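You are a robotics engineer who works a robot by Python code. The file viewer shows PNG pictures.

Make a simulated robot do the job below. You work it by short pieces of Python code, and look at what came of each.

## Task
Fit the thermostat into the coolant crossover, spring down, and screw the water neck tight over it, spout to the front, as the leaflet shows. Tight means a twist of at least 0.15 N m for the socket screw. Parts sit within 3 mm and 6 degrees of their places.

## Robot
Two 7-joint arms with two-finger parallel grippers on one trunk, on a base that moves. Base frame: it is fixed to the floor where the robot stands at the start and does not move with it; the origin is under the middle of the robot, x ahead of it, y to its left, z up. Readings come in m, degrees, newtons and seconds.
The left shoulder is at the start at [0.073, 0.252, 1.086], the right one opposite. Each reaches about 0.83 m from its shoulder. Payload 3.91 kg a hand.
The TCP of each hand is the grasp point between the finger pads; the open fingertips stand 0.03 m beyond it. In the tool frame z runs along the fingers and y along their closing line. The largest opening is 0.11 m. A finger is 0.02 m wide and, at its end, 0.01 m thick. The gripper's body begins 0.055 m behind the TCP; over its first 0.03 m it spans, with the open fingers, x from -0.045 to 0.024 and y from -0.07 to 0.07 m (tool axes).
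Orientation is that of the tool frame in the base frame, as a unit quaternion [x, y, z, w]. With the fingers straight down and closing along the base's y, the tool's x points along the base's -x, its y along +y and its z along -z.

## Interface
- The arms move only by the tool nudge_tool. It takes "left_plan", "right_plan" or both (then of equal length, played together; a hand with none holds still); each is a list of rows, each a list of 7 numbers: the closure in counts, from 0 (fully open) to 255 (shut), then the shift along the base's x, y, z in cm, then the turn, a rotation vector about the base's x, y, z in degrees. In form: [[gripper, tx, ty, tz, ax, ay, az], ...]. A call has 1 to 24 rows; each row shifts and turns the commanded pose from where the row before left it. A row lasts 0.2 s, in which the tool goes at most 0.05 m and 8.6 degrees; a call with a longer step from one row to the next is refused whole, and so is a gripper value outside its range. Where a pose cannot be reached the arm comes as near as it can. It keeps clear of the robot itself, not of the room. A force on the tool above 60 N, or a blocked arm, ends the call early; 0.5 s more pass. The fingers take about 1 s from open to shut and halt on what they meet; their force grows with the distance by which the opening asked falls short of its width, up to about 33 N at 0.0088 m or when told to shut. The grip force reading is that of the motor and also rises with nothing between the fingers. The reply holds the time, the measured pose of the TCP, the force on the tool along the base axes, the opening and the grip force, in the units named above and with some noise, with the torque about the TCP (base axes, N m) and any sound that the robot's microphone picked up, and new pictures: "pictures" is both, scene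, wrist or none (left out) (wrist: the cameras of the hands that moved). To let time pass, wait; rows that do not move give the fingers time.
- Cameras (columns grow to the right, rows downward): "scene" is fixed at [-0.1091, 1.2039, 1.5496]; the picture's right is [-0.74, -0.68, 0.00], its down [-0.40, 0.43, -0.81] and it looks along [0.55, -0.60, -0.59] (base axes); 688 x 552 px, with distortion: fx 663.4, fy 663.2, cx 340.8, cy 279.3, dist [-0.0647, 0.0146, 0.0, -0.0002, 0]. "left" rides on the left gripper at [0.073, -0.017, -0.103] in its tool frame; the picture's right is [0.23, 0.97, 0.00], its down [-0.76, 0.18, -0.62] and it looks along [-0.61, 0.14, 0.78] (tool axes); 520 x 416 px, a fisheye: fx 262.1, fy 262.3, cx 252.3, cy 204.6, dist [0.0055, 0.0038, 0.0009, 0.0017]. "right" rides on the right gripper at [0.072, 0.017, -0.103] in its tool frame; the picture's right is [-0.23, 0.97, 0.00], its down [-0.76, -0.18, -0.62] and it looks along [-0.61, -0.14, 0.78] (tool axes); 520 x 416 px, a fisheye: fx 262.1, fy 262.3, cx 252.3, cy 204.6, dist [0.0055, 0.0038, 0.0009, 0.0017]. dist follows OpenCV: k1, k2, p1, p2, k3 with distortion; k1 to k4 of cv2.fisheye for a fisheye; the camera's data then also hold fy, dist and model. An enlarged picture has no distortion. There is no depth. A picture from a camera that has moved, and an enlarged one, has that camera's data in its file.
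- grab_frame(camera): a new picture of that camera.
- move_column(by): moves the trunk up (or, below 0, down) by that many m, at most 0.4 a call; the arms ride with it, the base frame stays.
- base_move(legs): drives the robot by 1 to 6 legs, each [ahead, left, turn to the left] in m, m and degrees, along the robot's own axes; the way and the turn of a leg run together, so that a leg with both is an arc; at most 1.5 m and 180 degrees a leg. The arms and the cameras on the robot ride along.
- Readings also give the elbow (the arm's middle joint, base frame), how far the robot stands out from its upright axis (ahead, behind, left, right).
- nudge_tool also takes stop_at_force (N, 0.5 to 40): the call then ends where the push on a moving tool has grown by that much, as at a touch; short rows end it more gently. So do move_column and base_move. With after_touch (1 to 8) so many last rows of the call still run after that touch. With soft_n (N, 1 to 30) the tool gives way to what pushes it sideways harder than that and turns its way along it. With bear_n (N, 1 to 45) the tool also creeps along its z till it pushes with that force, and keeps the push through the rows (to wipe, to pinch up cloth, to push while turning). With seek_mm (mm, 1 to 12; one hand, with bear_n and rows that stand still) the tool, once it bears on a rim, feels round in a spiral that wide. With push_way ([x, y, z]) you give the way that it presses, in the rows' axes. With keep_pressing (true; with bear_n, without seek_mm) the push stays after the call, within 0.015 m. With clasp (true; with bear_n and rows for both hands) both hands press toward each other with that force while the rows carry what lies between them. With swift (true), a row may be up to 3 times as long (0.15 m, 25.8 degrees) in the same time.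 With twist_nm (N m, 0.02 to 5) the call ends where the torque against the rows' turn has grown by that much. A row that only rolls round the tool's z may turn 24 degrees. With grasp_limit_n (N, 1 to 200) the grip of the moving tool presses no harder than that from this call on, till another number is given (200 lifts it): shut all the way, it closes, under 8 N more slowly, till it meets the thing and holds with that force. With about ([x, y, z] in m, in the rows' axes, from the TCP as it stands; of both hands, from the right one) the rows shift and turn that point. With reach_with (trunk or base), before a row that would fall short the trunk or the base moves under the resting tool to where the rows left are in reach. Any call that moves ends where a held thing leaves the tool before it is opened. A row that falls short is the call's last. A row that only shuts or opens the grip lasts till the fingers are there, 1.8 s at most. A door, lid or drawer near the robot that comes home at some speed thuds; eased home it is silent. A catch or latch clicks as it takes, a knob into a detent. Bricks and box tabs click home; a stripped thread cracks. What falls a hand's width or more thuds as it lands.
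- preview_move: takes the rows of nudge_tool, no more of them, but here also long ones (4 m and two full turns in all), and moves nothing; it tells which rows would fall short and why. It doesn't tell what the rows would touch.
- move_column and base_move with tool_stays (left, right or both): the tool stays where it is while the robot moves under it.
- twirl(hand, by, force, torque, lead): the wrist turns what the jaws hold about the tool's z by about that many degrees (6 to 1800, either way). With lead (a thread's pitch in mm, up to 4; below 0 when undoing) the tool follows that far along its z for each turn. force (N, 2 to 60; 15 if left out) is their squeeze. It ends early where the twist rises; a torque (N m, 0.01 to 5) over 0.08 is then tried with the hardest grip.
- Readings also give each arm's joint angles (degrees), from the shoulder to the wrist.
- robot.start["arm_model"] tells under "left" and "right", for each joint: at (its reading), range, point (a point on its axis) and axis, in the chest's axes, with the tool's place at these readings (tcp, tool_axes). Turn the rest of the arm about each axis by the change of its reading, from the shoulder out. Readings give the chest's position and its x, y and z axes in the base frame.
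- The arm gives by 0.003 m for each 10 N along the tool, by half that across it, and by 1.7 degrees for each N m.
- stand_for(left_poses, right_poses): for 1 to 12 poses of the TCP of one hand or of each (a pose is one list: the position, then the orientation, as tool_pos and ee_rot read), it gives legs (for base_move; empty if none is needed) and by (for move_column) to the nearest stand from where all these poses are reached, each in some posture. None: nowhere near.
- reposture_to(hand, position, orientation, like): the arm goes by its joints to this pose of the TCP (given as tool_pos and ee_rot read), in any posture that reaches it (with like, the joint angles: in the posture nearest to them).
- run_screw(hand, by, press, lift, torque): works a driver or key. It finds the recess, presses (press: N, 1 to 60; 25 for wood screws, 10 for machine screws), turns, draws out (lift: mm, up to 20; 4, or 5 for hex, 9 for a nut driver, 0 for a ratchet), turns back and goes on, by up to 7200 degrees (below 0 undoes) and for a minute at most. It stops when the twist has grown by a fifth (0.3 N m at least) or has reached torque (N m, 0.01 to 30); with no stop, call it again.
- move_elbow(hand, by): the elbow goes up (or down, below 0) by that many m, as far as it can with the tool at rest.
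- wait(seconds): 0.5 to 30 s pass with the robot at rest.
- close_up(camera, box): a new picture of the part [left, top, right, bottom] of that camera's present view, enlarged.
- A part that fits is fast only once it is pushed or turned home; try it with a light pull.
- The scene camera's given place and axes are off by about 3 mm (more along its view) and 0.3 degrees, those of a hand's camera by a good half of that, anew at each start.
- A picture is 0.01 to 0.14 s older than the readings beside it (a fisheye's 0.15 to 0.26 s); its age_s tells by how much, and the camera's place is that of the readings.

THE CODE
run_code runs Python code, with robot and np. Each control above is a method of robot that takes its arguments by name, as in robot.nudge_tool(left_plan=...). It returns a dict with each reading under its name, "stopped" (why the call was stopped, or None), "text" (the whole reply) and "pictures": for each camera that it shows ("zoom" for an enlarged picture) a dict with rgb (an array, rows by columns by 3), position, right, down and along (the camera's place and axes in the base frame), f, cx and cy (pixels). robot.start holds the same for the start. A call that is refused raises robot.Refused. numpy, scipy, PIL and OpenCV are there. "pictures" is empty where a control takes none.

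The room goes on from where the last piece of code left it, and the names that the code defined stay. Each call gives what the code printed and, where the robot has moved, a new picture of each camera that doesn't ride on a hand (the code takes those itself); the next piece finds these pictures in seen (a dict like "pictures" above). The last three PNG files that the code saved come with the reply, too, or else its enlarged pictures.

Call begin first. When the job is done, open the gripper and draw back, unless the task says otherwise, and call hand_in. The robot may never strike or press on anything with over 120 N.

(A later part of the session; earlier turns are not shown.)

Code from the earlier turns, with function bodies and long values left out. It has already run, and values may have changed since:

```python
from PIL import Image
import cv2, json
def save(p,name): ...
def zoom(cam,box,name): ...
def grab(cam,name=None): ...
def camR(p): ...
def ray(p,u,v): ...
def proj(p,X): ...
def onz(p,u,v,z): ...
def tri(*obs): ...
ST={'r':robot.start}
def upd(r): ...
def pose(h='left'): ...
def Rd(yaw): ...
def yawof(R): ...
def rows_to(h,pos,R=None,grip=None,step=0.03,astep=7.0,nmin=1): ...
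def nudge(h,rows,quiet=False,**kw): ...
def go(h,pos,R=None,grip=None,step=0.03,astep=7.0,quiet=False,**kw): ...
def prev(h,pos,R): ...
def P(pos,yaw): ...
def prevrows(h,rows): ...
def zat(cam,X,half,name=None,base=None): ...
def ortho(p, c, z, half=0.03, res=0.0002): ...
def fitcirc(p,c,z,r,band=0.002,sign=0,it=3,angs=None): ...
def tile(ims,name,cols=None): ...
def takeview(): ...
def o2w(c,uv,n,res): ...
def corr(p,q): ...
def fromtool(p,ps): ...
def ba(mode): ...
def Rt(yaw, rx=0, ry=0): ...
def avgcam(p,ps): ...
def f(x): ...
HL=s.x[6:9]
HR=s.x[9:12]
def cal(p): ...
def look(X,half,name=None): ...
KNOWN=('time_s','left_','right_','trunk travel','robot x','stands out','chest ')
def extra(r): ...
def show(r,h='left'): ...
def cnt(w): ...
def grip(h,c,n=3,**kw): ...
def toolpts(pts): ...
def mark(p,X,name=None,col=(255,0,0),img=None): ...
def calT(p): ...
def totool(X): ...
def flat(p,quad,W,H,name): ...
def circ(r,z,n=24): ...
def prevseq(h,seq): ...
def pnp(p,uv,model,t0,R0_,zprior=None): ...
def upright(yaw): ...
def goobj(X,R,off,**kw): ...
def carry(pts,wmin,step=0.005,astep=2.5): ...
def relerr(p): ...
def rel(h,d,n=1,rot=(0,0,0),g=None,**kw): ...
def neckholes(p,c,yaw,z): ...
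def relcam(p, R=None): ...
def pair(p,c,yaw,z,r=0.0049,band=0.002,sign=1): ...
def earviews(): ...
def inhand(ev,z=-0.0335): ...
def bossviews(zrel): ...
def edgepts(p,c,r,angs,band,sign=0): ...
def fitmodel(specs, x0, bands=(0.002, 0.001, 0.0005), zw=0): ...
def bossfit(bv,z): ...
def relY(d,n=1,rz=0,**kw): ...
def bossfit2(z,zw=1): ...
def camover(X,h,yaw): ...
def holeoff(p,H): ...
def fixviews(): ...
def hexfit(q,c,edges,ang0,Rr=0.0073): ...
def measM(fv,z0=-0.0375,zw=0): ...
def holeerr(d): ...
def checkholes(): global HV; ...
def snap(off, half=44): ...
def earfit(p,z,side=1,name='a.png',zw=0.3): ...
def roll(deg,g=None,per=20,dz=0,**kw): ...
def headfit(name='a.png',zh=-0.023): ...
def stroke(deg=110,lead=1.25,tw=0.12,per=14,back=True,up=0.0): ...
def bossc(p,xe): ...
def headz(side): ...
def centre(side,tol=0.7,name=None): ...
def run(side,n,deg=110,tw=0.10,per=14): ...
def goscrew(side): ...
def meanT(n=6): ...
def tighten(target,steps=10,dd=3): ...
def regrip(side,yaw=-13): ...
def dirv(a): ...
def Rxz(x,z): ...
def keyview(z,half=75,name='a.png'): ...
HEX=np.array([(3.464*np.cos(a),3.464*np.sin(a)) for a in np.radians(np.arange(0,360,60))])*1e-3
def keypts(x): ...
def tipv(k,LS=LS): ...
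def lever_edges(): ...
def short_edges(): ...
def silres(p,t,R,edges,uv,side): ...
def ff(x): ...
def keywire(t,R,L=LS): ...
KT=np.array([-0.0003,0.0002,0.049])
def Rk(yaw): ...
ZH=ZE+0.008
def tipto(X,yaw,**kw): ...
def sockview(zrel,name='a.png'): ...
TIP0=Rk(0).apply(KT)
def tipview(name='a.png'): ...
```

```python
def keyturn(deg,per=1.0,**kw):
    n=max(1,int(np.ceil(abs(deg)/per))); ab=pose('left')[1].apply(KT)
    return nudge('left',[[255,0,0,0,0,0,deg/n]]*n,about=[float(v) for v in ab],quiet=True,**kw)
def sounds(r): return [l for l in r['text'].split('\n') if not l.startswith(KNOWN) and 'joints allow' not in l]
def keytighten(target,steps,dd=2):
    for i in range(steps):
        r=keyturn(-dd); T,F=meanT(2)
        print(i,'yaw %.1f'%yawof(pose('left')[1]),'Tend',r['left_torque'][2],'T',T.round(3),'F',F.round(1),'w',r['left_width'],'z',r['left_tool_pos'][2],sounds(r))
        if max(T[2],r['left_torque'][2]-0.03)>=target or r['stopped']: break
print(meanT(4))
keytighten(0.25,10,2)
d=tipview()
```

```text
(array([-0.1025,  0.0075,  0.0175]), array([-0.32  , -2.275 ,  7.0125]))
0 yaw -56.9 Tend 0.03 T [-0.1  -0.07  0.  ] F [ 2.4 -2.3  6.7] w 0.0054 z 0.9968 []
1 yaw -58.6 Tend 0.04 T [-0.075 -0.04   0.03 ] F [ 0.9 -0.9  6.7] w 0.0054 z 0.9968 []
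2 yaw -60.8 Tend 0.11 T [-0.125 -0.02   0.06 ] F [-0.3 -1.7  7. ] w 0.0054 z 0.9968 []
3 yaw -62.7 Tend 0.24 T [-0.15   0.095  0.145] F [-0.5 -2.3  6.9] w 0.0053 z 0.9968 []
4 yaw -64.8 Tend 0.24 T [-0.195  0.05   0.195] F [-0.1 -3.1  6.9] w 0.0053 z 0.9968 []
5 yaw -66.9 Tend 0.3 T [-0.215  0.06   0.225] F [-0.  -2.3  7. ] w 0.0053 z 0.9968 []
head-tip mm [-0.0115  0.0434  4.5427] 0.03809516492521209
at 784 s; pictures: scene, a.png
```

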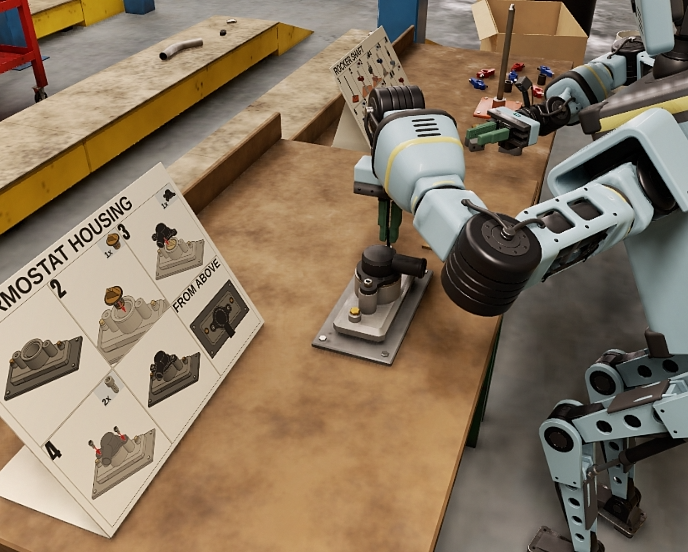

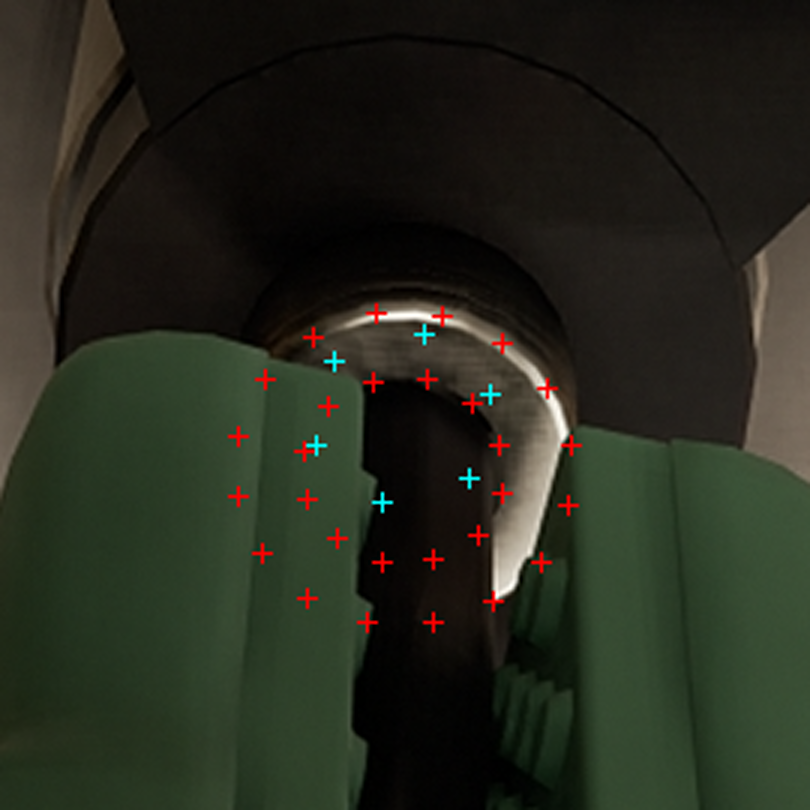

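```python
keytighten(0.30,6,2)
T,F=meanT(6); print(T,F)
```

```text
0 yaw -68.4 Tend 0.28 T [-0.215  0.08   0.21 ] F [ 1.1 -4.   6.7] w 0.0053 z 0.9968 []
1 yaw -70.6 Tend 0.28 T [-0.2   0.11  0.24] F [ 0.8 -3.6  7.2] w 0.0053 z 0.9968 []
2 yaw -72.5 Tend 0.29 T [-0.155  0.18   0.235] F [ 1.2 -4.3  7. ] w 0.0054 z 0.9968 []
3 yaw -74.6 Tend 0.31 T [-0.165  0.145  0.24 ] F [ 1.6 -4.4  6.9] w 0.0054 z 0.9968 []
4 yaw -76.4 Tend 0.31 T [-0.175  0.115  0.21 ] F [ 1.4 -4.   6.8] w 0.0054 z 0.9967 []
5 yaw -78.4 Tend 0.3 T [-0.265  0.17   0.3  ] F [-0.1 -2.5  7.5] w 0.0054 z 0.9967 []
[-0.225   0.1467  0.2533] [-0.235  -2.295   7.2833]
at 797 s; pictures: scene
```

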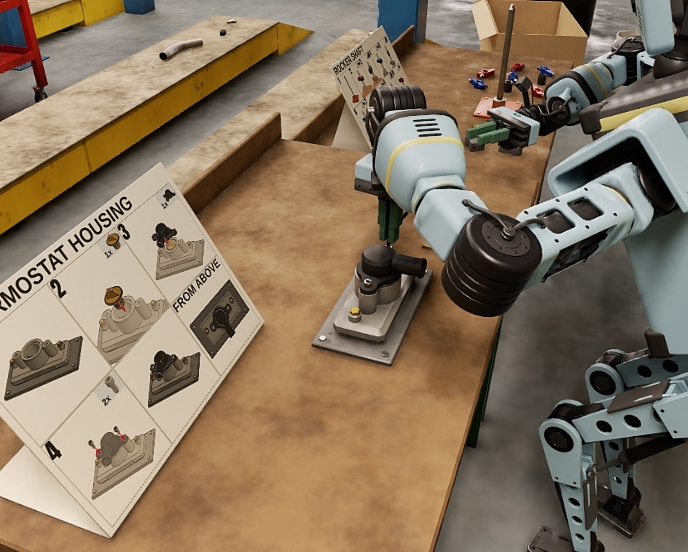

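```python
for i in range(5):
    r=keyturn(1.5); T,F=meanT(2); print('yaw %.1f'%yawof(pose('left')[1]),T.round(3),F.round(1))
    if T[2]<0.06: break
r=rel('left',[0,0,3],3); r=rel('left',[0,0,8],6,stop_at_force=12)
r=rel('left',[0,0,14],5)
p,q,c=sockview(ZH-pose('left')[0][2])
```

```text
yaw -77.2 [-0.085  0.155  0.13 ] [-0.3 -2.7  9.6]
yaw -76.2 [-0.095  0.105  0.065] [-0.5 -2.6  7. ]
yaw -74.6 [-0.115  0.04   0.025] [-0.5 -2.6  7. ]
t 802.5 left [0.4533 0.4705 0.9967] yaw -74.48 tilt [-0.42  1.9 ] F [0.3, -3.9, 2.2]  T [-0.13, 0.04, 0.02] w 0.0054 g 32.9 stop: None J [ -15   93   63  121  100 -105  -40] el z 1.1069
  >> left joints allow a turn about the tool's z of: [130.0, -210.0]
t 804.1 left [0.4527 0.4725 1.0047] yaw -74.57 tilt [-0.3   2.25] F [-0.3, 0.4, 0.6]  T [0.0, -0.03, 0.01] w 0.0054 g 33.5 stop: None J [ -14   93   64  120  100 -106  -40] el z 1.1138
  >> left joints allow a turn about the tool's z of: [130.0, -210.0]
t 805.5 left [0.4518 0.4711 1.0196] yaw -74.57 tilt [-0.3   2.25] F [0.5, 0.4, 0.3]  T [0.01, -0.03, 0.02] w 0.0054 g 33.0 stop: None J [ -13   94   64  120  102 -108  -40] el z 1.1144
  >> left joints allow a turn about the tool's z of: [130.0, -210.0]
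yaw -74.57048082984558 head [ 0.0004 -0.0002 -0.0672] 0.006329232893942043
at 806 s; pictures: scene, a.png
```

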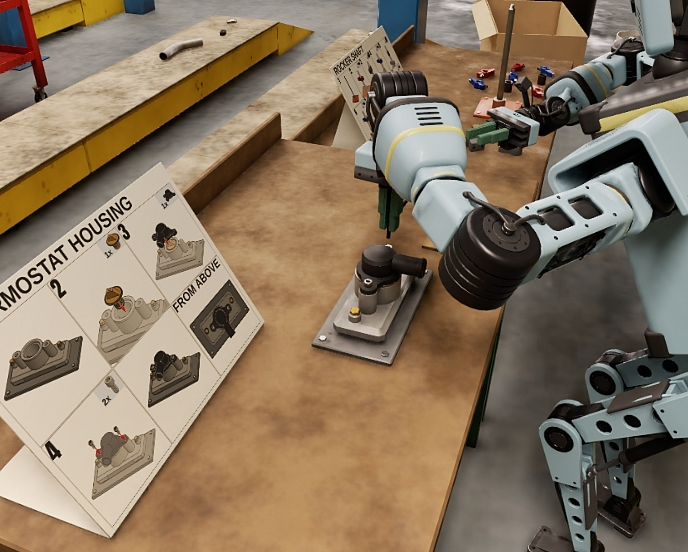

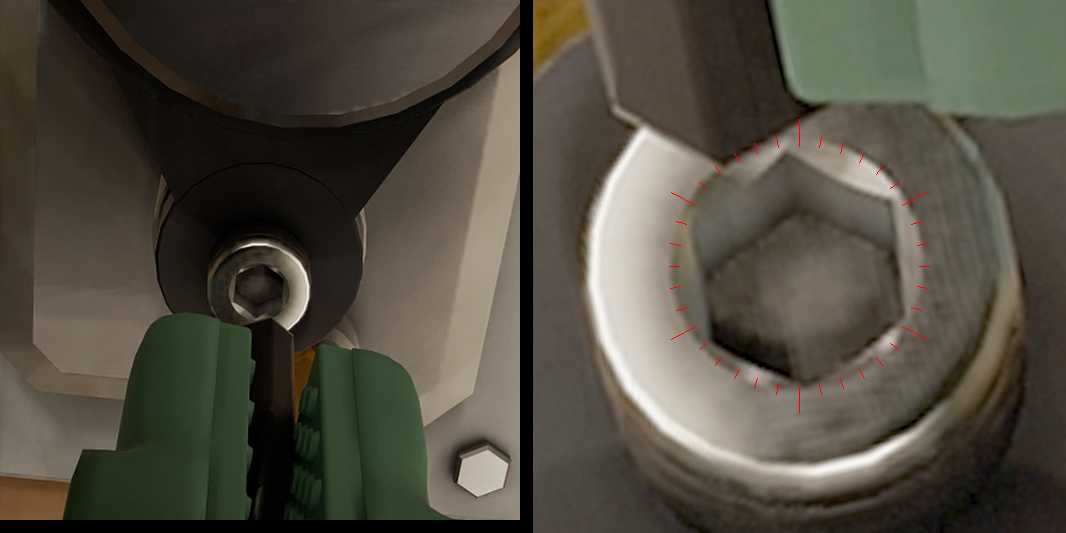

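```python
R1=Rk(-75); R2=Rk(20); R3=Rk(110)
seq=[(np.array([HR[0],HR[1],0.99]),R1),(np.array([0.47,0.53,0.99]),R2),(np.array([HL[0],HL[1],0.99]),R3),(np.array([HL[0],HL[1],ZH+0.02]),R3)]
print(prevseq('left',[(X-R.apply(KT),R) for X,R in seq]))
```

```text
every row is in reach
at 806 s; pictures: scene
```

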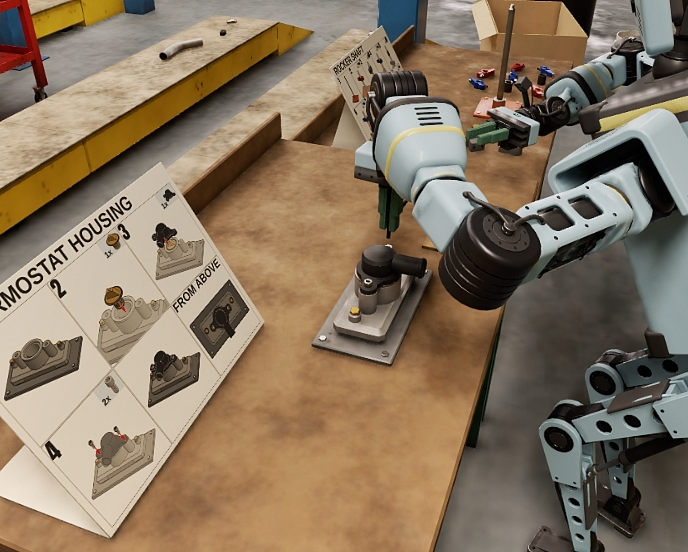

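```python
tipto([HR[0],HR[1],0.99],-75,step=0.006)
tipto([0.47,0.53,0.99],20,step=0.006,astep=4.5)
tipto([HL[0],HL[1],0.99],110,step=0.006,astep=4.5)
tipto([HL[0],HL[1],ZH+0.022],110,step=0.005)
p,q,c=sockview(ZH-pose('left')[0][2]); print((c-TIP0)*1e3); zat('scene',HL+[0,0,0.03],50,'c.png');
```

```text
t 807.3 left [0.4545 0.4697 1.037 ] yaw -75.04 tilt [-0.67  1.96] F [0.7, -0.4, -0.1]  T [0.0, 0.02, 0.0] w 0.0054 g 33.0 stop: None J [ -11   96   65  118  104 -110  -40] el z 1.1226
  >> left joints allow a turn about the tool's z of: [130.0, -210.0]
t 812.1 left [0.4718 0.5325 1.0412] yaw 20.04 tilt [-1.63 -0.64] F [-1.1, 0.3, 0.0]  T [-0.02, 0.03, 0.0] w 0.0054 g 32.9 stop: None J [  -6   95   59  105  101 -111   41] el z 1.1179
  >> left joints allow a turn about the tool's z of: [210.0, -130.0]
t 816.9 left [0.4127 0.5674 1.0365] yaw 109.79 tilt [ 0.63 -1.7 ] F [-0.8, 0.8, -0.4]  T [-0.02, -0.02, 0.04] w 0.0054 g 33.3 stop: None J [ -29   82   86  110   97 -115  124] el z 1.0875
  >> left joints allow a turn about the tool's z of: [290.0, -40.0]
t 817.9 left [0.415  0.5686 1.0247] yaw 110.20 tilt [ 0.73 -1.76] F [-0.3, -0.4, -0.4]  T [-0.04, -0.02, -0.01] w 0.0054 g 32.9 stop: None J [ -30   81   84  111   96 -113  124] el z 1.0827
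  >> left joints allow a turn about the tool's z of: [290.0, -40.0]
yaw 110.36444365080409 head [-0.0019  0.0009 -0.0723] 0.006172695179766732
[ -0.595    0.6538 -23.3578]
at 819 s; pictures: scene, a.png, c.png
```

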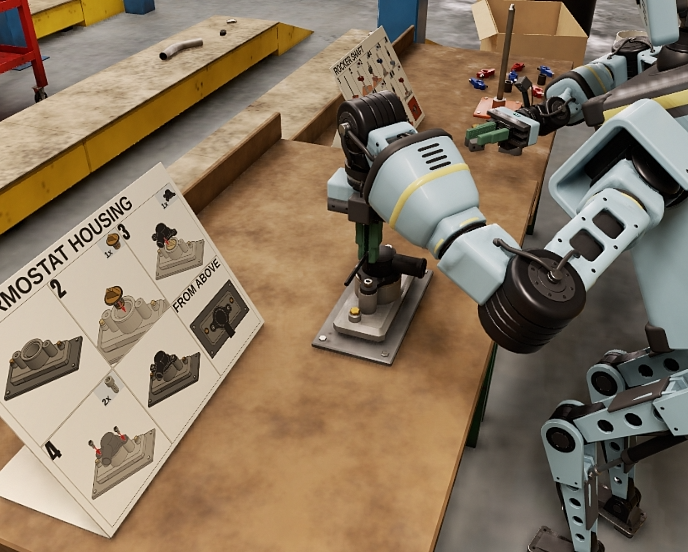

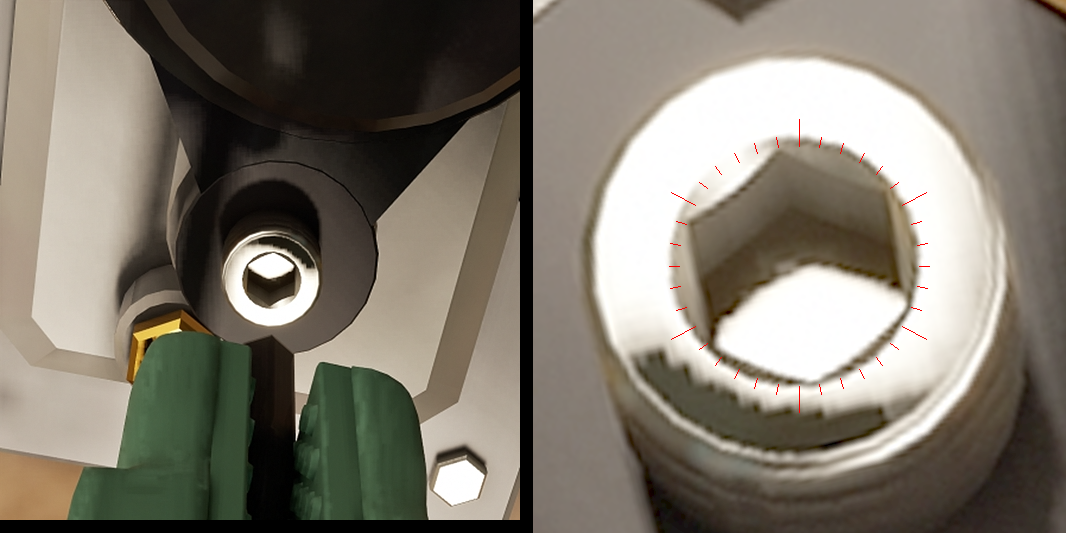

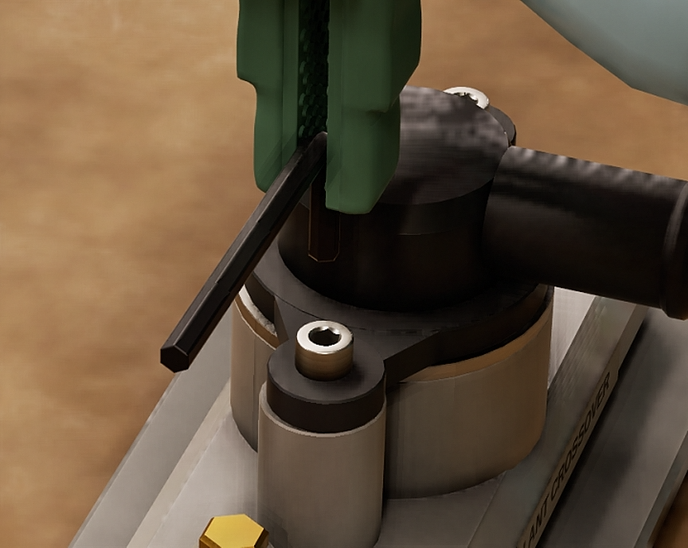

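```python
keyturn(9.2,per=3)
relY([-0.3,0.7,-7],3,quiet=True)
p,q,c=sockview(ZH-pose('left')[0][2],'b.png'); d=(c-TIP0)*1e3; print(d)
relY([d[0]+0.3,d[1],d[2]+3.5],5,stop_at_force=3)
d=tipview(); zat('scene',HL+[0,0,0.025],45,'c.png');
```

```text
yaw 119.48838576555272 head [-0.0022 -0.     -0.065 ] 0.006100224779911414
[ -0.9066  -0.2414 -16.0578]
t 822.8 left [0.4146 0.5676 1.0038] yaw 119.43 tilt [ 1.02 -1.66] F [0.1, -1.6, -0.6]  T [-0.02, 0.02, 0.01] w 0.0054 g 33.0 stop: None J [ -30   80   82  113   95 -110  133] el z 1.0805
  >> left joints allow a turn about the tool's z of: [300.0, -30.0]
head-tip mm [-0.7171  0.0854 -2.4577] 0.03476876395070057
at 824 s; pictures: scene, b.png, a.png, c.png
```

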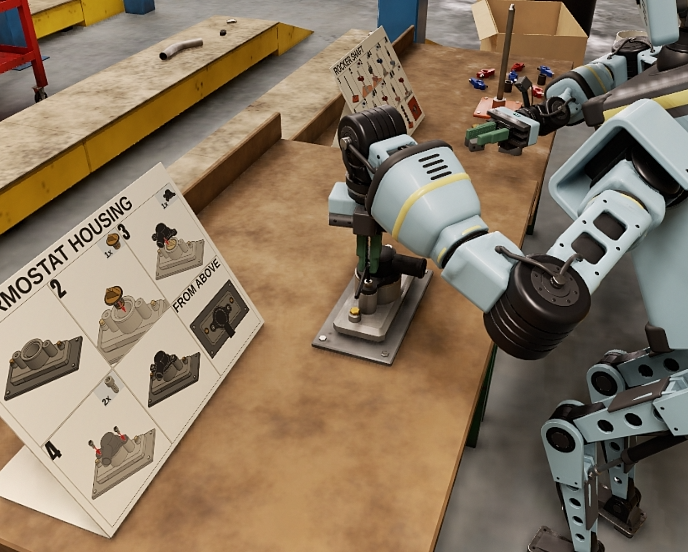

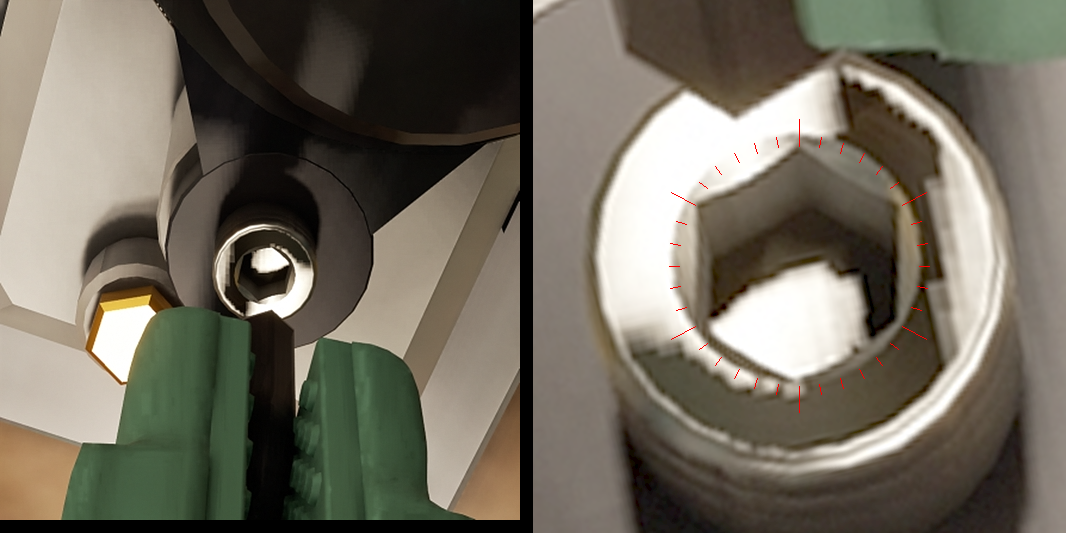

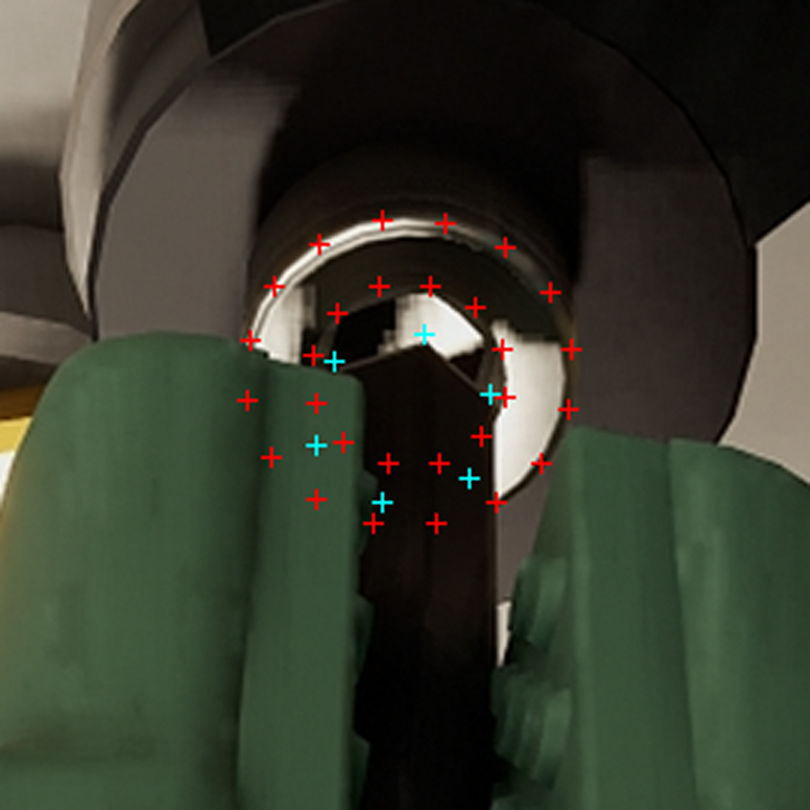

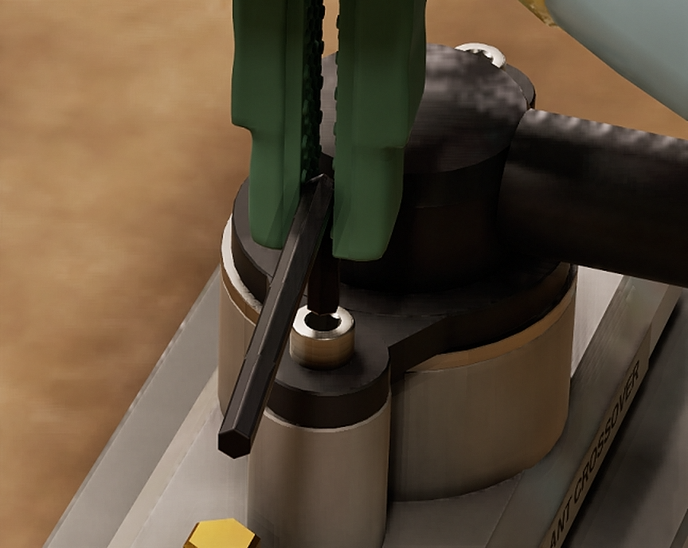

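```python
r=relY([-0.6,0,-10],10,stop_at_force=3)
if pose('left')[0][2]>0.998:
    r=nudge('left',[[255,0,0,0,0,0,0]]*3,bear_n=7,seek_mm=1.5,push_way=[0,0,-1])
else:
    r=nudge('left',[[255,0,0,0,0,0,0]]*4,bear_n=5,push_way=[0,0,-1])
d=tipview(); show(ST['r']); zat('scene',HL+[0,0,0.025],45,'c.png');
```

```text
t 825.2 left [0.4134 0.5675 1.0009] yaw 119.49 tilt [ 1.02 -1.66] F [-0.2, 0.0, -0.4]  T [-0.01, 0.01, 0.0] w 0.0054 g 33.1 stop: stopped in row 6 (left hand): the force on the tool changed by as much as was asked; the commanded pose now lies on the row's line, as far along as the tool got J [ -30   80   81  113   95 -110  133] el z 1.0788
  >> left joints allow a turn about the tool's z of: [300.0, -30.0] | stopped in row 6 (left hand): the force on the tool changed by as much as was asked; the commanded pose now lies on the row's line, as far along as the tool got
t 842.8 left [0.4136 0.568  0.9971] yaw 119.42 tilt [ 0.35 -1.67] F [-4.8, -1.7, 5.4] [-2.36, 0.1, 6.62] T [-0.03, 0.24, -0.01] w 0.0054 g 33.1 stop: None J [ -26   79   76  112   94 -110  133] el z 1.0732
  >> left joints allow a turn about the tool's z of: [300.0, -30.0] | the left tool went since the first touch: [0.0006, 0.0002, 0.0]
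head-tip mm [0.3083 0.2728 4.2422] 0.06255558819604322
t 843.5 left [0.4136 0.568  0.9971] yaw 119.58 tilt [ 0.36 -1.67] F [-4.7, -1.6, 5.0] [-5.01, -0.98, 5.33] T [-0.04, 0.21, 0.0] w 0.0054 g 32.8 stop: None J [ -26   79   76  112   94 -110  133] el z 1.0726
at 843 s; pictures: scene, a.png, c.png
```

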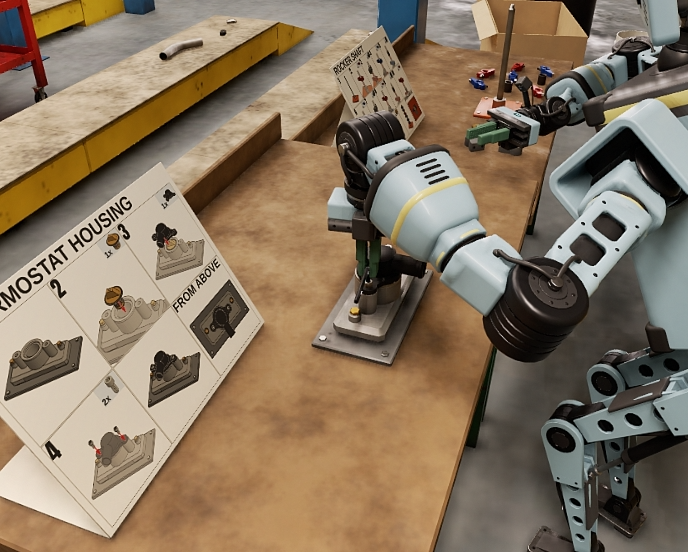

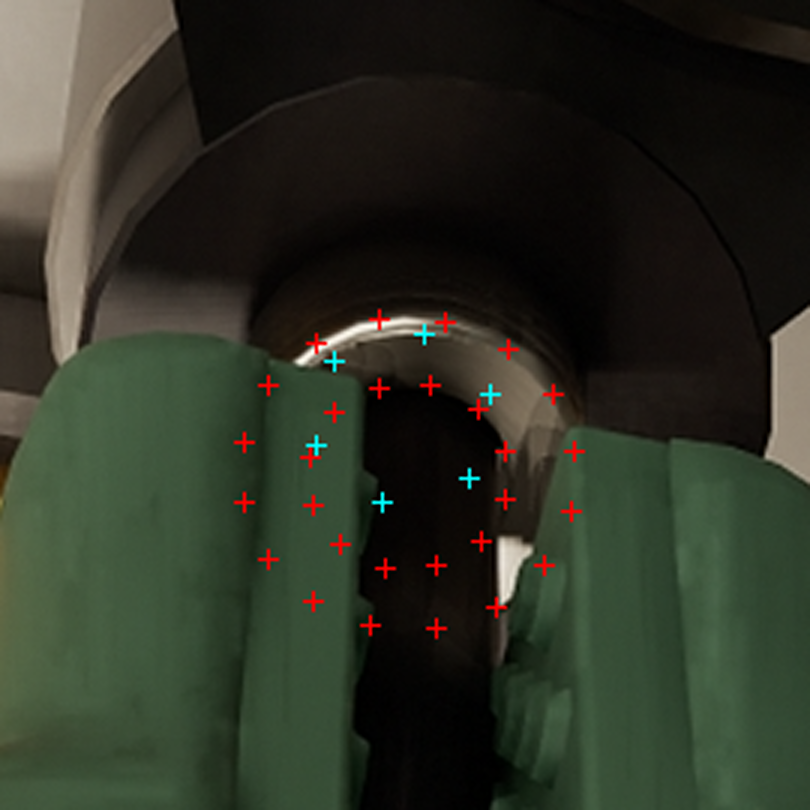

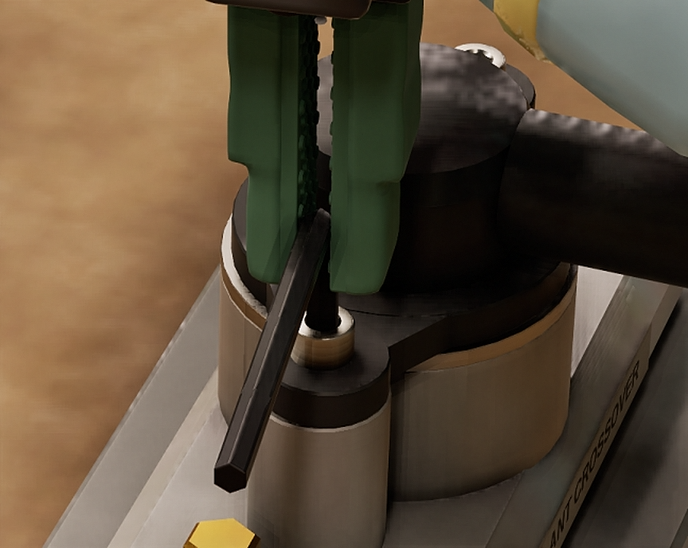

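```python
rel('left',[-1.1,-0.2,0],1,quiet=True); print(meanT(2))
keytighten(0.17,16,3)
```

```text
(array([ 0.015,  0.155, -0.02 ]), array([-3.92 ,  0.405,  7.56 ]))
0 yaw 116.7 Tend 0.02 T [ 0.015 -0.015  0.   ] F [-0.6  0.6  5.2] w 0.0054 z 0.9954 []
1 yaw 113.7 Tend 0.05 T [0.005 0.11  0.025] F [-3.4  0.2  5.4] w 0.0054 z 0.9954 []
2 yaw 110.6 Tend 0.06 T [0.035 0.15  0.035] F [-4.4  0.9  7.9] w 0.0054 z 0.9954 []
3 yaw 107.5 Tend 0.08 T [0.02  0.14  0.055] F [-4.2  0.7  5.3] w 0.0054 z 0.9954 []
4 yaw 104.8 Tend 0.12 T [-0.025  0.11   0.06 ] F [-3.9  0.4  5.2] w 0.0054 z 0.9954 []
5 yaw 101.9 Tend 0.13 T [0.025 0.13  0.09 ] F [-4.4  0.6  4.8] w 0.0054 z 0.9954 []
6 yaw 98.8 Tend 0.14 T [-0.01   0.095  0.095] F [-4.4  0.1  4.6] w 0.0054 z 0.9954 []
7 yaw 95.8 Tend 0.18 T [0.01  0.115 0.1  ] F [-4.5  0.4  7.4] w 0.0054 z 0.9954 []
8 yaw 92.8 Tend 0.16 T [0.02  0.075 0.14 ] F [-4.4  0.2  7.3] w 0.0054 z 0.9971 []
9 yaw 89.7 Tend 0.19 T [0.   0.06 0.11] F [-4.6  0.1  5.3] w 0.0054 z 0.9971 []
10 yaw 87.1 Tend 0.21 T [0.    0.095 0.125] F [-4.4  0.2  7.6] w 0.0054 z 0.9971 []
at 865 s; pictures: scene
```

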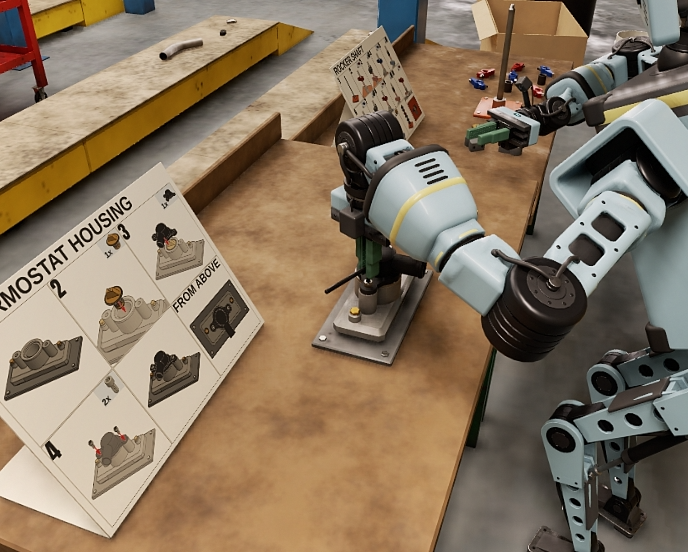

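```python
for i in range(12):
    r=keyturn(-2.5); T,F=meanT(3)
    print(i,'yaw %.1f'%yawof(pose('left')[1]),'Tend',r['left_torque'][2],'T',T.round(3),'F',F.round(1),'w',r['left_width'],sounds(r))
    if T[2]>=0.245 or r['left_torque'][2]>=0.36 or r['stopped']: break
print(meanT(6)); zat('scene',HL+[0,0,0.025],45,'c.png');
```

```text
0 yaw 84.2 Tend 0.2 T [ 0.04 -0.03  0.14] F [-2.5  1.9  5.6] w 0.0053 []
1 yaw 82.0 Tend 0.23 T [0.05  0.053 0.177] F [-5.9  2.5  8.1] w 0.0053 []
2 yaw 79.4 Tend 0.23 T [-0.033  0.003  0.19 ] F [-4.2  0.2  7.5] w 0.0053 []
3 yaw 76.9 Tend 0.23 T [-0.003  0.017  0.157] F [-4.8  0.6  7.6] w 0.0053 []
4 yaw 74.5 Tend 0.24 T [-0.03   0.03   0.173] F [-4.3 -0.1  4.9] w 0.0053 []
5 yaw 72.0 Tend 0.27 T [-0.03   0.01   0.183] F [-4.3  0.1  5. ] w 0.0053 []
6 yaw 69.2 Tend 0.27 T [-0.04   0.     0.183] F [-4.3  0.1  5. ] w 0.0053 []
7 yaw 67.2 Tend 0.26 T [ 0.063 -0.003  0.217] F [-4.6  3.4  5.1] w 0.0053 []
8 yaw 64.6 Tend 0.27 T [ 0.023 -0.027  0.233] F [-4.2 -0.4  4.6] w 0.0053 []
9 yaw 62.3 Tend 0.32 T [-0.02  -0.01   0.207] F [-4.5 -0.4  4.8] w 0.0053 []
10 yaw 59.9 Tend 0.29 T [0.013 0.017 0.207] F [-5.7  1.7  5.1] w 0.0054 []
11 yaw 57.1 Tend 0.3 T [-0.023  0.     0.27 ] F [-5.7  1.5  3.9] w 0.0053 []
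(array([0.0233, 0.0417, 0.1833]), array([-5.2283,  1.5783,  3.3533]))
at 896 s; pictures: scene, c.png
```

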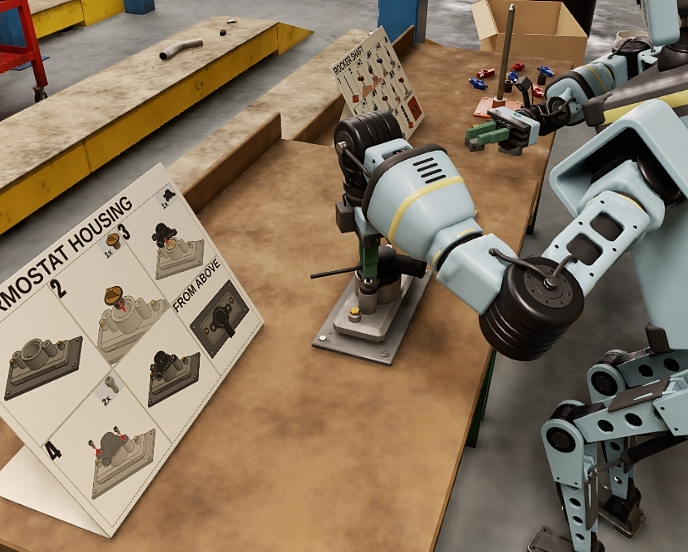

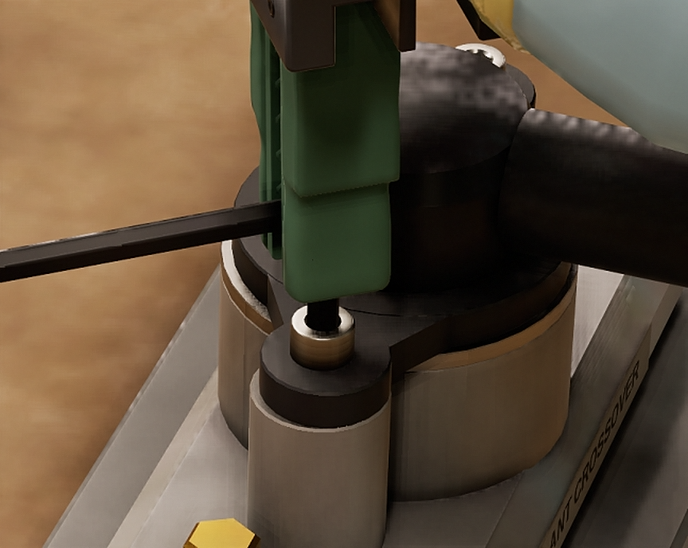

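```python
for i in range(2):
    r=keyturn(-3); print('yaw %.1f'%yawof(pose('left')[1]),r['left_torque'],sounds(r))
print(meanT(2))
for i in range(5):
    r=keyturn(1.5); T,F=meanT(2); print('yaw %.1f'%yawof(pose('left')[1]),T.round(3),F.round(1))
    if T[2]<0.06: break
r=rel('left',[-0.6,0.2,3],3); r=rel('left',[0,0,8],6,stop_at_force=12)
r=rel('left',[0,0,14],5)
p,q,c=sockview(ZH-pose('left')[0][2]); zat('scene',HL+[0,0,0.025],45,'c.png');
```

```text
yaw 54.3 [-0.12, -0.07, 0.34] []
yaw 51.4 [0.07, -0.16, 0.34] []
(array([ 0.035, -0.125,  0.275]), array([-4.46 , -0.115,  7.395]))
yaw 52.5 [-0.025 -0.015  0.18 ] [-3.7  0.   5.3]
yaw 53.9 [-0.005  0.04   0.08 ] [-3.4  0.3  8. ]
yaw 55.0 [0.005 0.1   0.03 ] [-3.7  0.5  8. ]
t 903.9 left [0.4146 0.5693 0.9953] yaw 55.18 tilt [-1.26 -1.3 ] F [-1.8, 1.4, 0.5]  T [0.05, 0.03, 0.07] w 0.0052 g 32.7 stop: None J [ -22   80   73  112   94 -112   69] el z 1.0735
  >> left joints allow a turn about the tool's z of: [240.0, -100.0]
t 905.6 left [0.4159 0.5669 1.0047] yaw 54.92 tilt [-1.16 -1.5 ] F [-0.3, 0.7, -0.4]  T [-0.03, 0.01, -0.03] w 0.0052 g 33.2 stop: None J [ -21   81   73  112   94 -113   69] el z 1.0777
  >> left joints allow a turn about the tool's z of: [240.0, -100.0]
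t 907.0 left [0.4152 0.5668 1.0198] yaw 54.92 tilt [-1.16 -1.5 ] F [-0.9, 0.0, -0.4]  T [-0.02, 0.0, 0.0] w 0.0052 g 33.3 stop: None J [ -20   82   74  111   96 -115   70] el z 1.0778
  >> left joints allow a turn about the tool's z of: [240.0, -100.0]
yaw 54.923115370791955 head [-0.001   0.0011 -0.0674] 0.006189848924437634
at 908 s; pictures: scene, a.png, c.png
```

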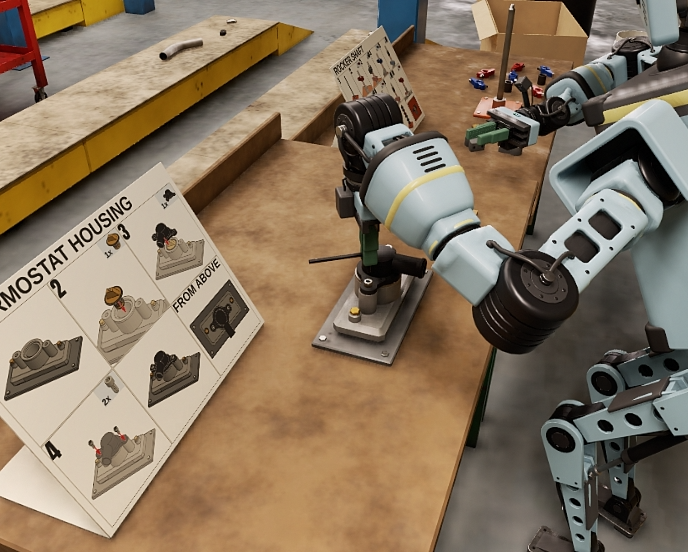

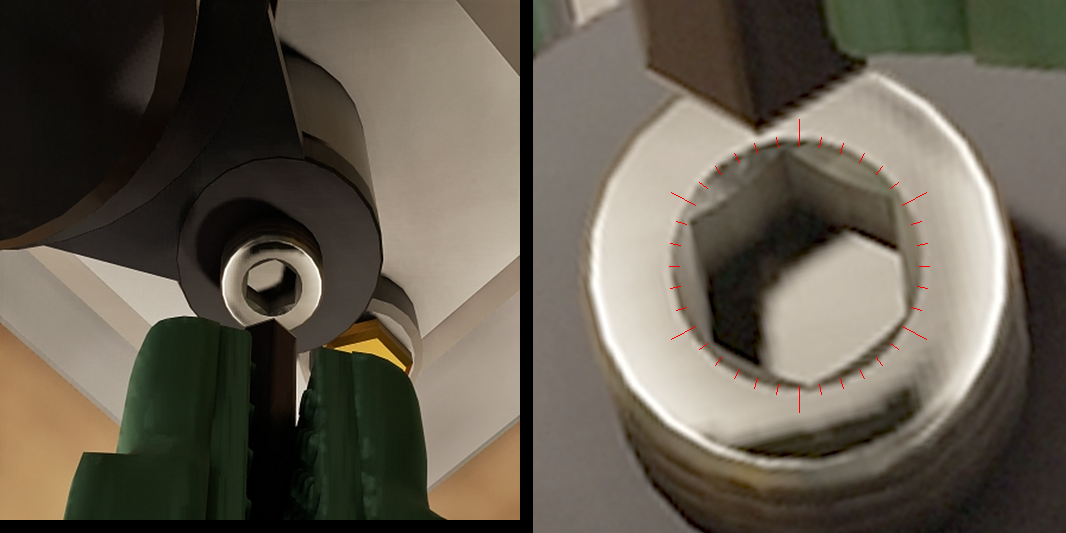

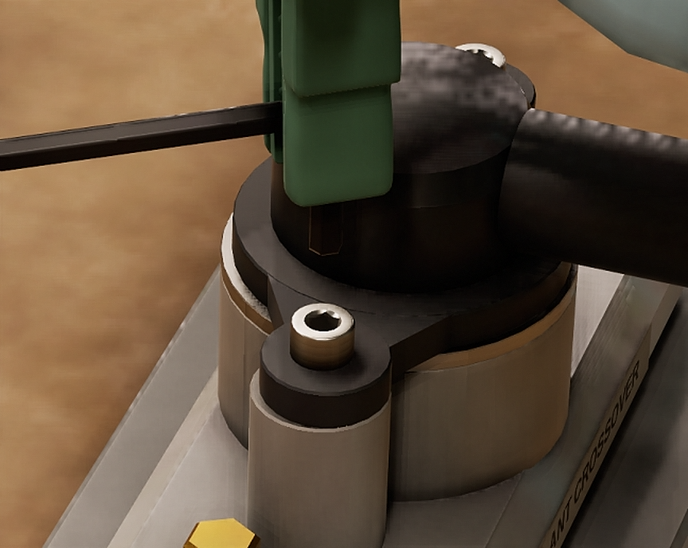

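```python
tipto([HL[0]+0.01,HL[1],0.987],55,step=0.006)
tipto([0.47,0.53,0.99],-10,step=0.006,astep=4.5)
tipto([HR[0],HR[1],0.985],-69.5,step=0.006,astep=4.5)
tipto([HR[0],HR[1],ZH+0.017],-69.5,step=0.005)
p,q,c=sockview(ZH-pose('left')[0][2],'b.png'); d=(c-TIP0)*1e3; print(d)
relY([d[0]+0.3,d[1],d[2]+3.5],5,stop_at_force=3)
d=tipview()
```

```text
t 909.0 left [0.4261 0.5698 1.0344] yaw 54.92 tilt [-1.21 -1.4 ] F [0.4, 0.2, 0.3]  T [-0.04, -0.01, 0.01] w 0.0052 g 32.9 stop: None J [ -20   84   74  108   96 -116   69] el z 1.0917
  >> left joints allow a turn about the tool's z of: [240.0, -100.0]
t 912.4 left [0.469  0.5293 1.0389] yaw -9.98 tilt [-1.86 -0.18] F [-0.2, 0.3, 0.1]  T [0.0, -0.01, 0.04] w 0.0052 g 32.8 stop: None J [ -19   94   68  107   99 -110   12] el z 1.1285
  >> left joints allow a turn about the tool's z of: [180.0, -160.0]
t 915.6 left [0.4551 0.4692 1.0328] yaw -69.39 tilt [-0.63  2.11] F [-0.9, 1.1, 0.0]  T [0.02, -0.05, 0.03] w 0.0052 g 33.0 stop: None J [ -16   95   66  119  102 -108  -35] el z 1.1336
  >> left joints allow a turn about the tool's z of: [130.0, -200.0]
t 916.7 left [0.4526 0.4702 1.019 ] yaw -69.23 tilt [-0.42  1.82] F [1.1, -0.6, -0.2]  T [0.01, -0.03, 0.02] w 0.0052 g 32.5 stop: None J [ -17   93   65  120  100 -106  -35] el z 1.1255
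  >> left joints allow a turn about the tool's z of: [130.0, -200.0]
yaw -69.22774531795417 head [-0.001   0.0008 -0.0666] 0.006310318646078312
[  0.3683   0.5931 -17.6578]
t 918.7 left [0.4545 0.4676 1.0057] yaw -69.23 tilt [-0.29  1.59] F [0.1, -0.1, -0.4]  T [0.01, -0.02, 0.01] w 0.0052 g 33.3 stop: None J [ -18   93   63  121   99 -104  -35] el z 1.1215
  >> left joints allow a turn about the tool's z of: [130.0, -200.0]
head-tip mm [-0.7095 -0.9202 -4.3572] 0.10572545363237433
at 919 s; pictures: scene, b.png, a.png
```

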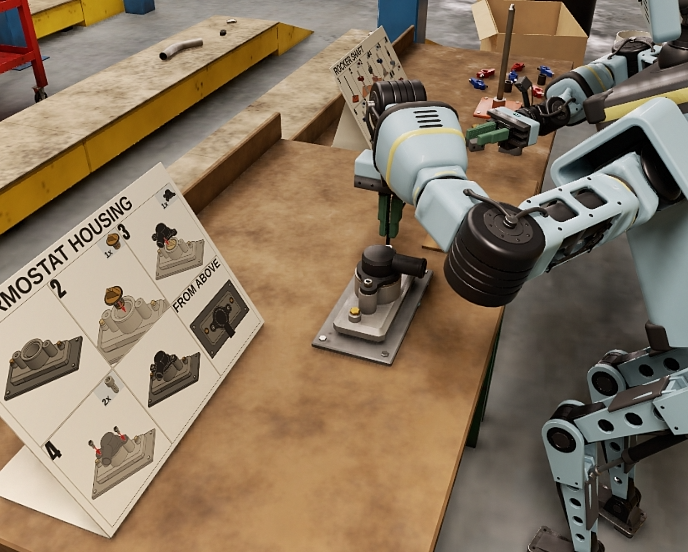

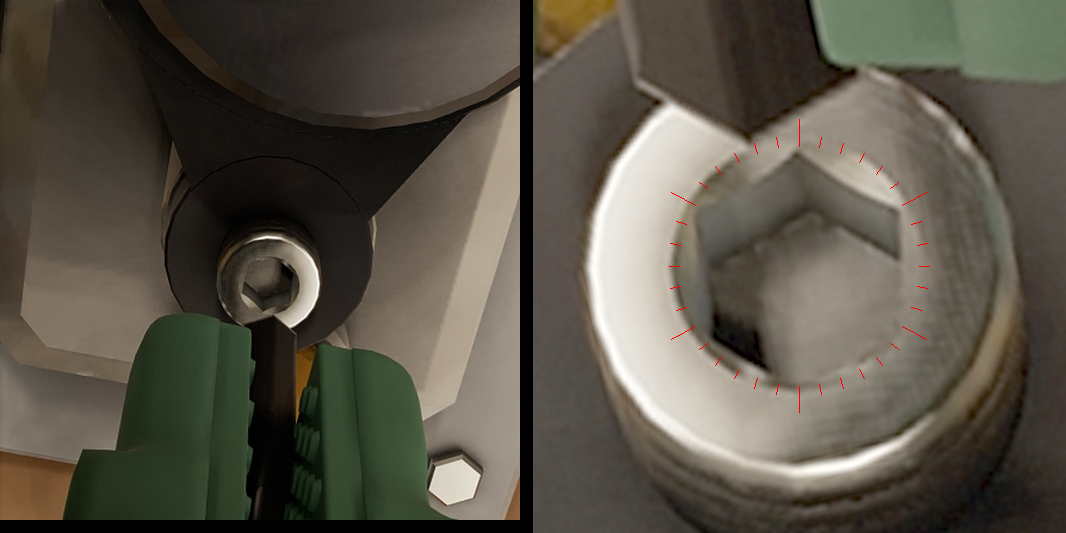

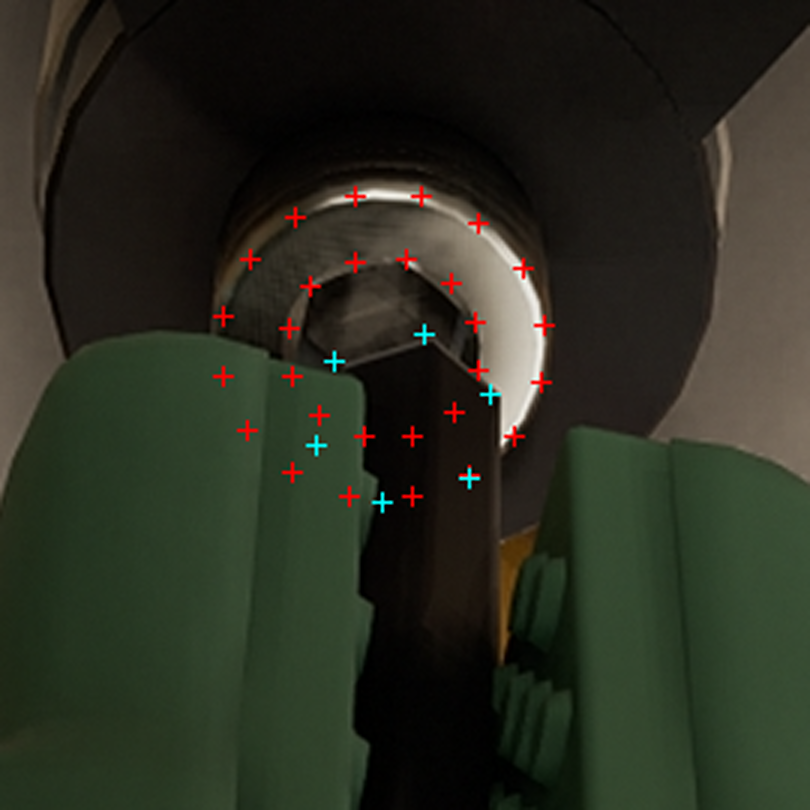

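```python
relY([-0.9,-1.1,-2],2,quiet=True,stop_at_force=3)
r=relY([0,0,-9],9,stop_at_force=3)
if pose('left')[0][2]>0.998:
    r=nudge('left',[[255,0,0,0,0,0,0]]*3,bear_n=7,seek_mm=1.5,push_way=[0,0,-1])
else:
    r=nudge('left',[[255,0,0,0,0,0,0]]*4,bear_n=5,push_way=[0,0,-1])
d=tipview(); show(ST['r'])
if d[2]>3:
    for i in range(9):
        r=keyturn(-2); T,F=meanT(2)
        print(i,'yaw %.1f'%yawof(pose('left')[1]),'Tend',r['left_torque'][2],'T',T.round(3),'F',F.round(1),'w',r['left_width'],sounds(r))
        if r['left_torque'][2]>=0.33 or r['stopped']: break
```

```text
t 921.8 left [0.4527 0.4721 1.0003] yaw -69.32 tilt [-0.41  1.82] F [0.0, 1.1, 0.6]  T [-0.02, 0.01, 0.03] w 0.0052 g 32.7 stop: stopped in row 5 (left hand): the force on the tool changed by as much as was asked; the commanded pose now lies on the row's line, as far along as the tool got J [ -18   92   63  121   98 -104  -35] el z 1.1183
  >> left joints allow a turn about the tool's z of: [130.0, -200.0] | stopped in row 5 (left hand): the force on the tool changed by as much as was asked; the commanded pose now lies on the row's line, as far along as the tool got
t 938.7 left [0.4532 0.471  0.9954] yaw -68.58 tilt [0.31 2.29] F [0.9, 1.5, 8.0] [0.46, 0.2, 6.58] T [0.04, 0.01, -0.01] w 0.0052 g 32.9 stop: None J [ -14   92   58  122   97 -102  -34] el z 1.1208
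  >> left joints allow a turn about the tool's z of: [130.0, -200.0] | the left tool went since the first touch: [0.0007, -0.0009, -0.0049]
head-tip mm [-0.7066  0.0805  5.9425] 0.03122773302177001
t 939.4 left [0.4532 0.471  0.9954] yaw -68.32 tilt [0.34 2.13] F [0.4, 1.0, 7.4] [0.42, 0.94, 7.03] T [0.02, 0.03, 0.0] w 0.0052 g 33.0 stop: None J [ -14   92   58  122   97 -102  -34] el z 1.1208
0 yaw -71.4 Tend 0.01 T [0.055 0.025 0.025] F [0. 1. 7.] w 0.0052 []
1 yaw -73.3 Tend 0.07 T [-0.025  0.045  0.08 ] F [-0.1  0.8  7. ] w 0.0052 []
2 yaw -75.2 Tend 0.18 T [-0.12  0.07  0.17] F [0.6 0.7 5.1] w 0.0052 []
3 yaw -76.9 Tend 0.3 T [-0.1    0.1    0.315] F [1.8 2.1 7.6] w 0.0053 []
4 yaw -78.8 Tend 0.33 T [-0.08  0.12  0.27] F [2.5 2.2 7.4] w 0.0053 []
at 948 s; pictures: scene, a.png
```

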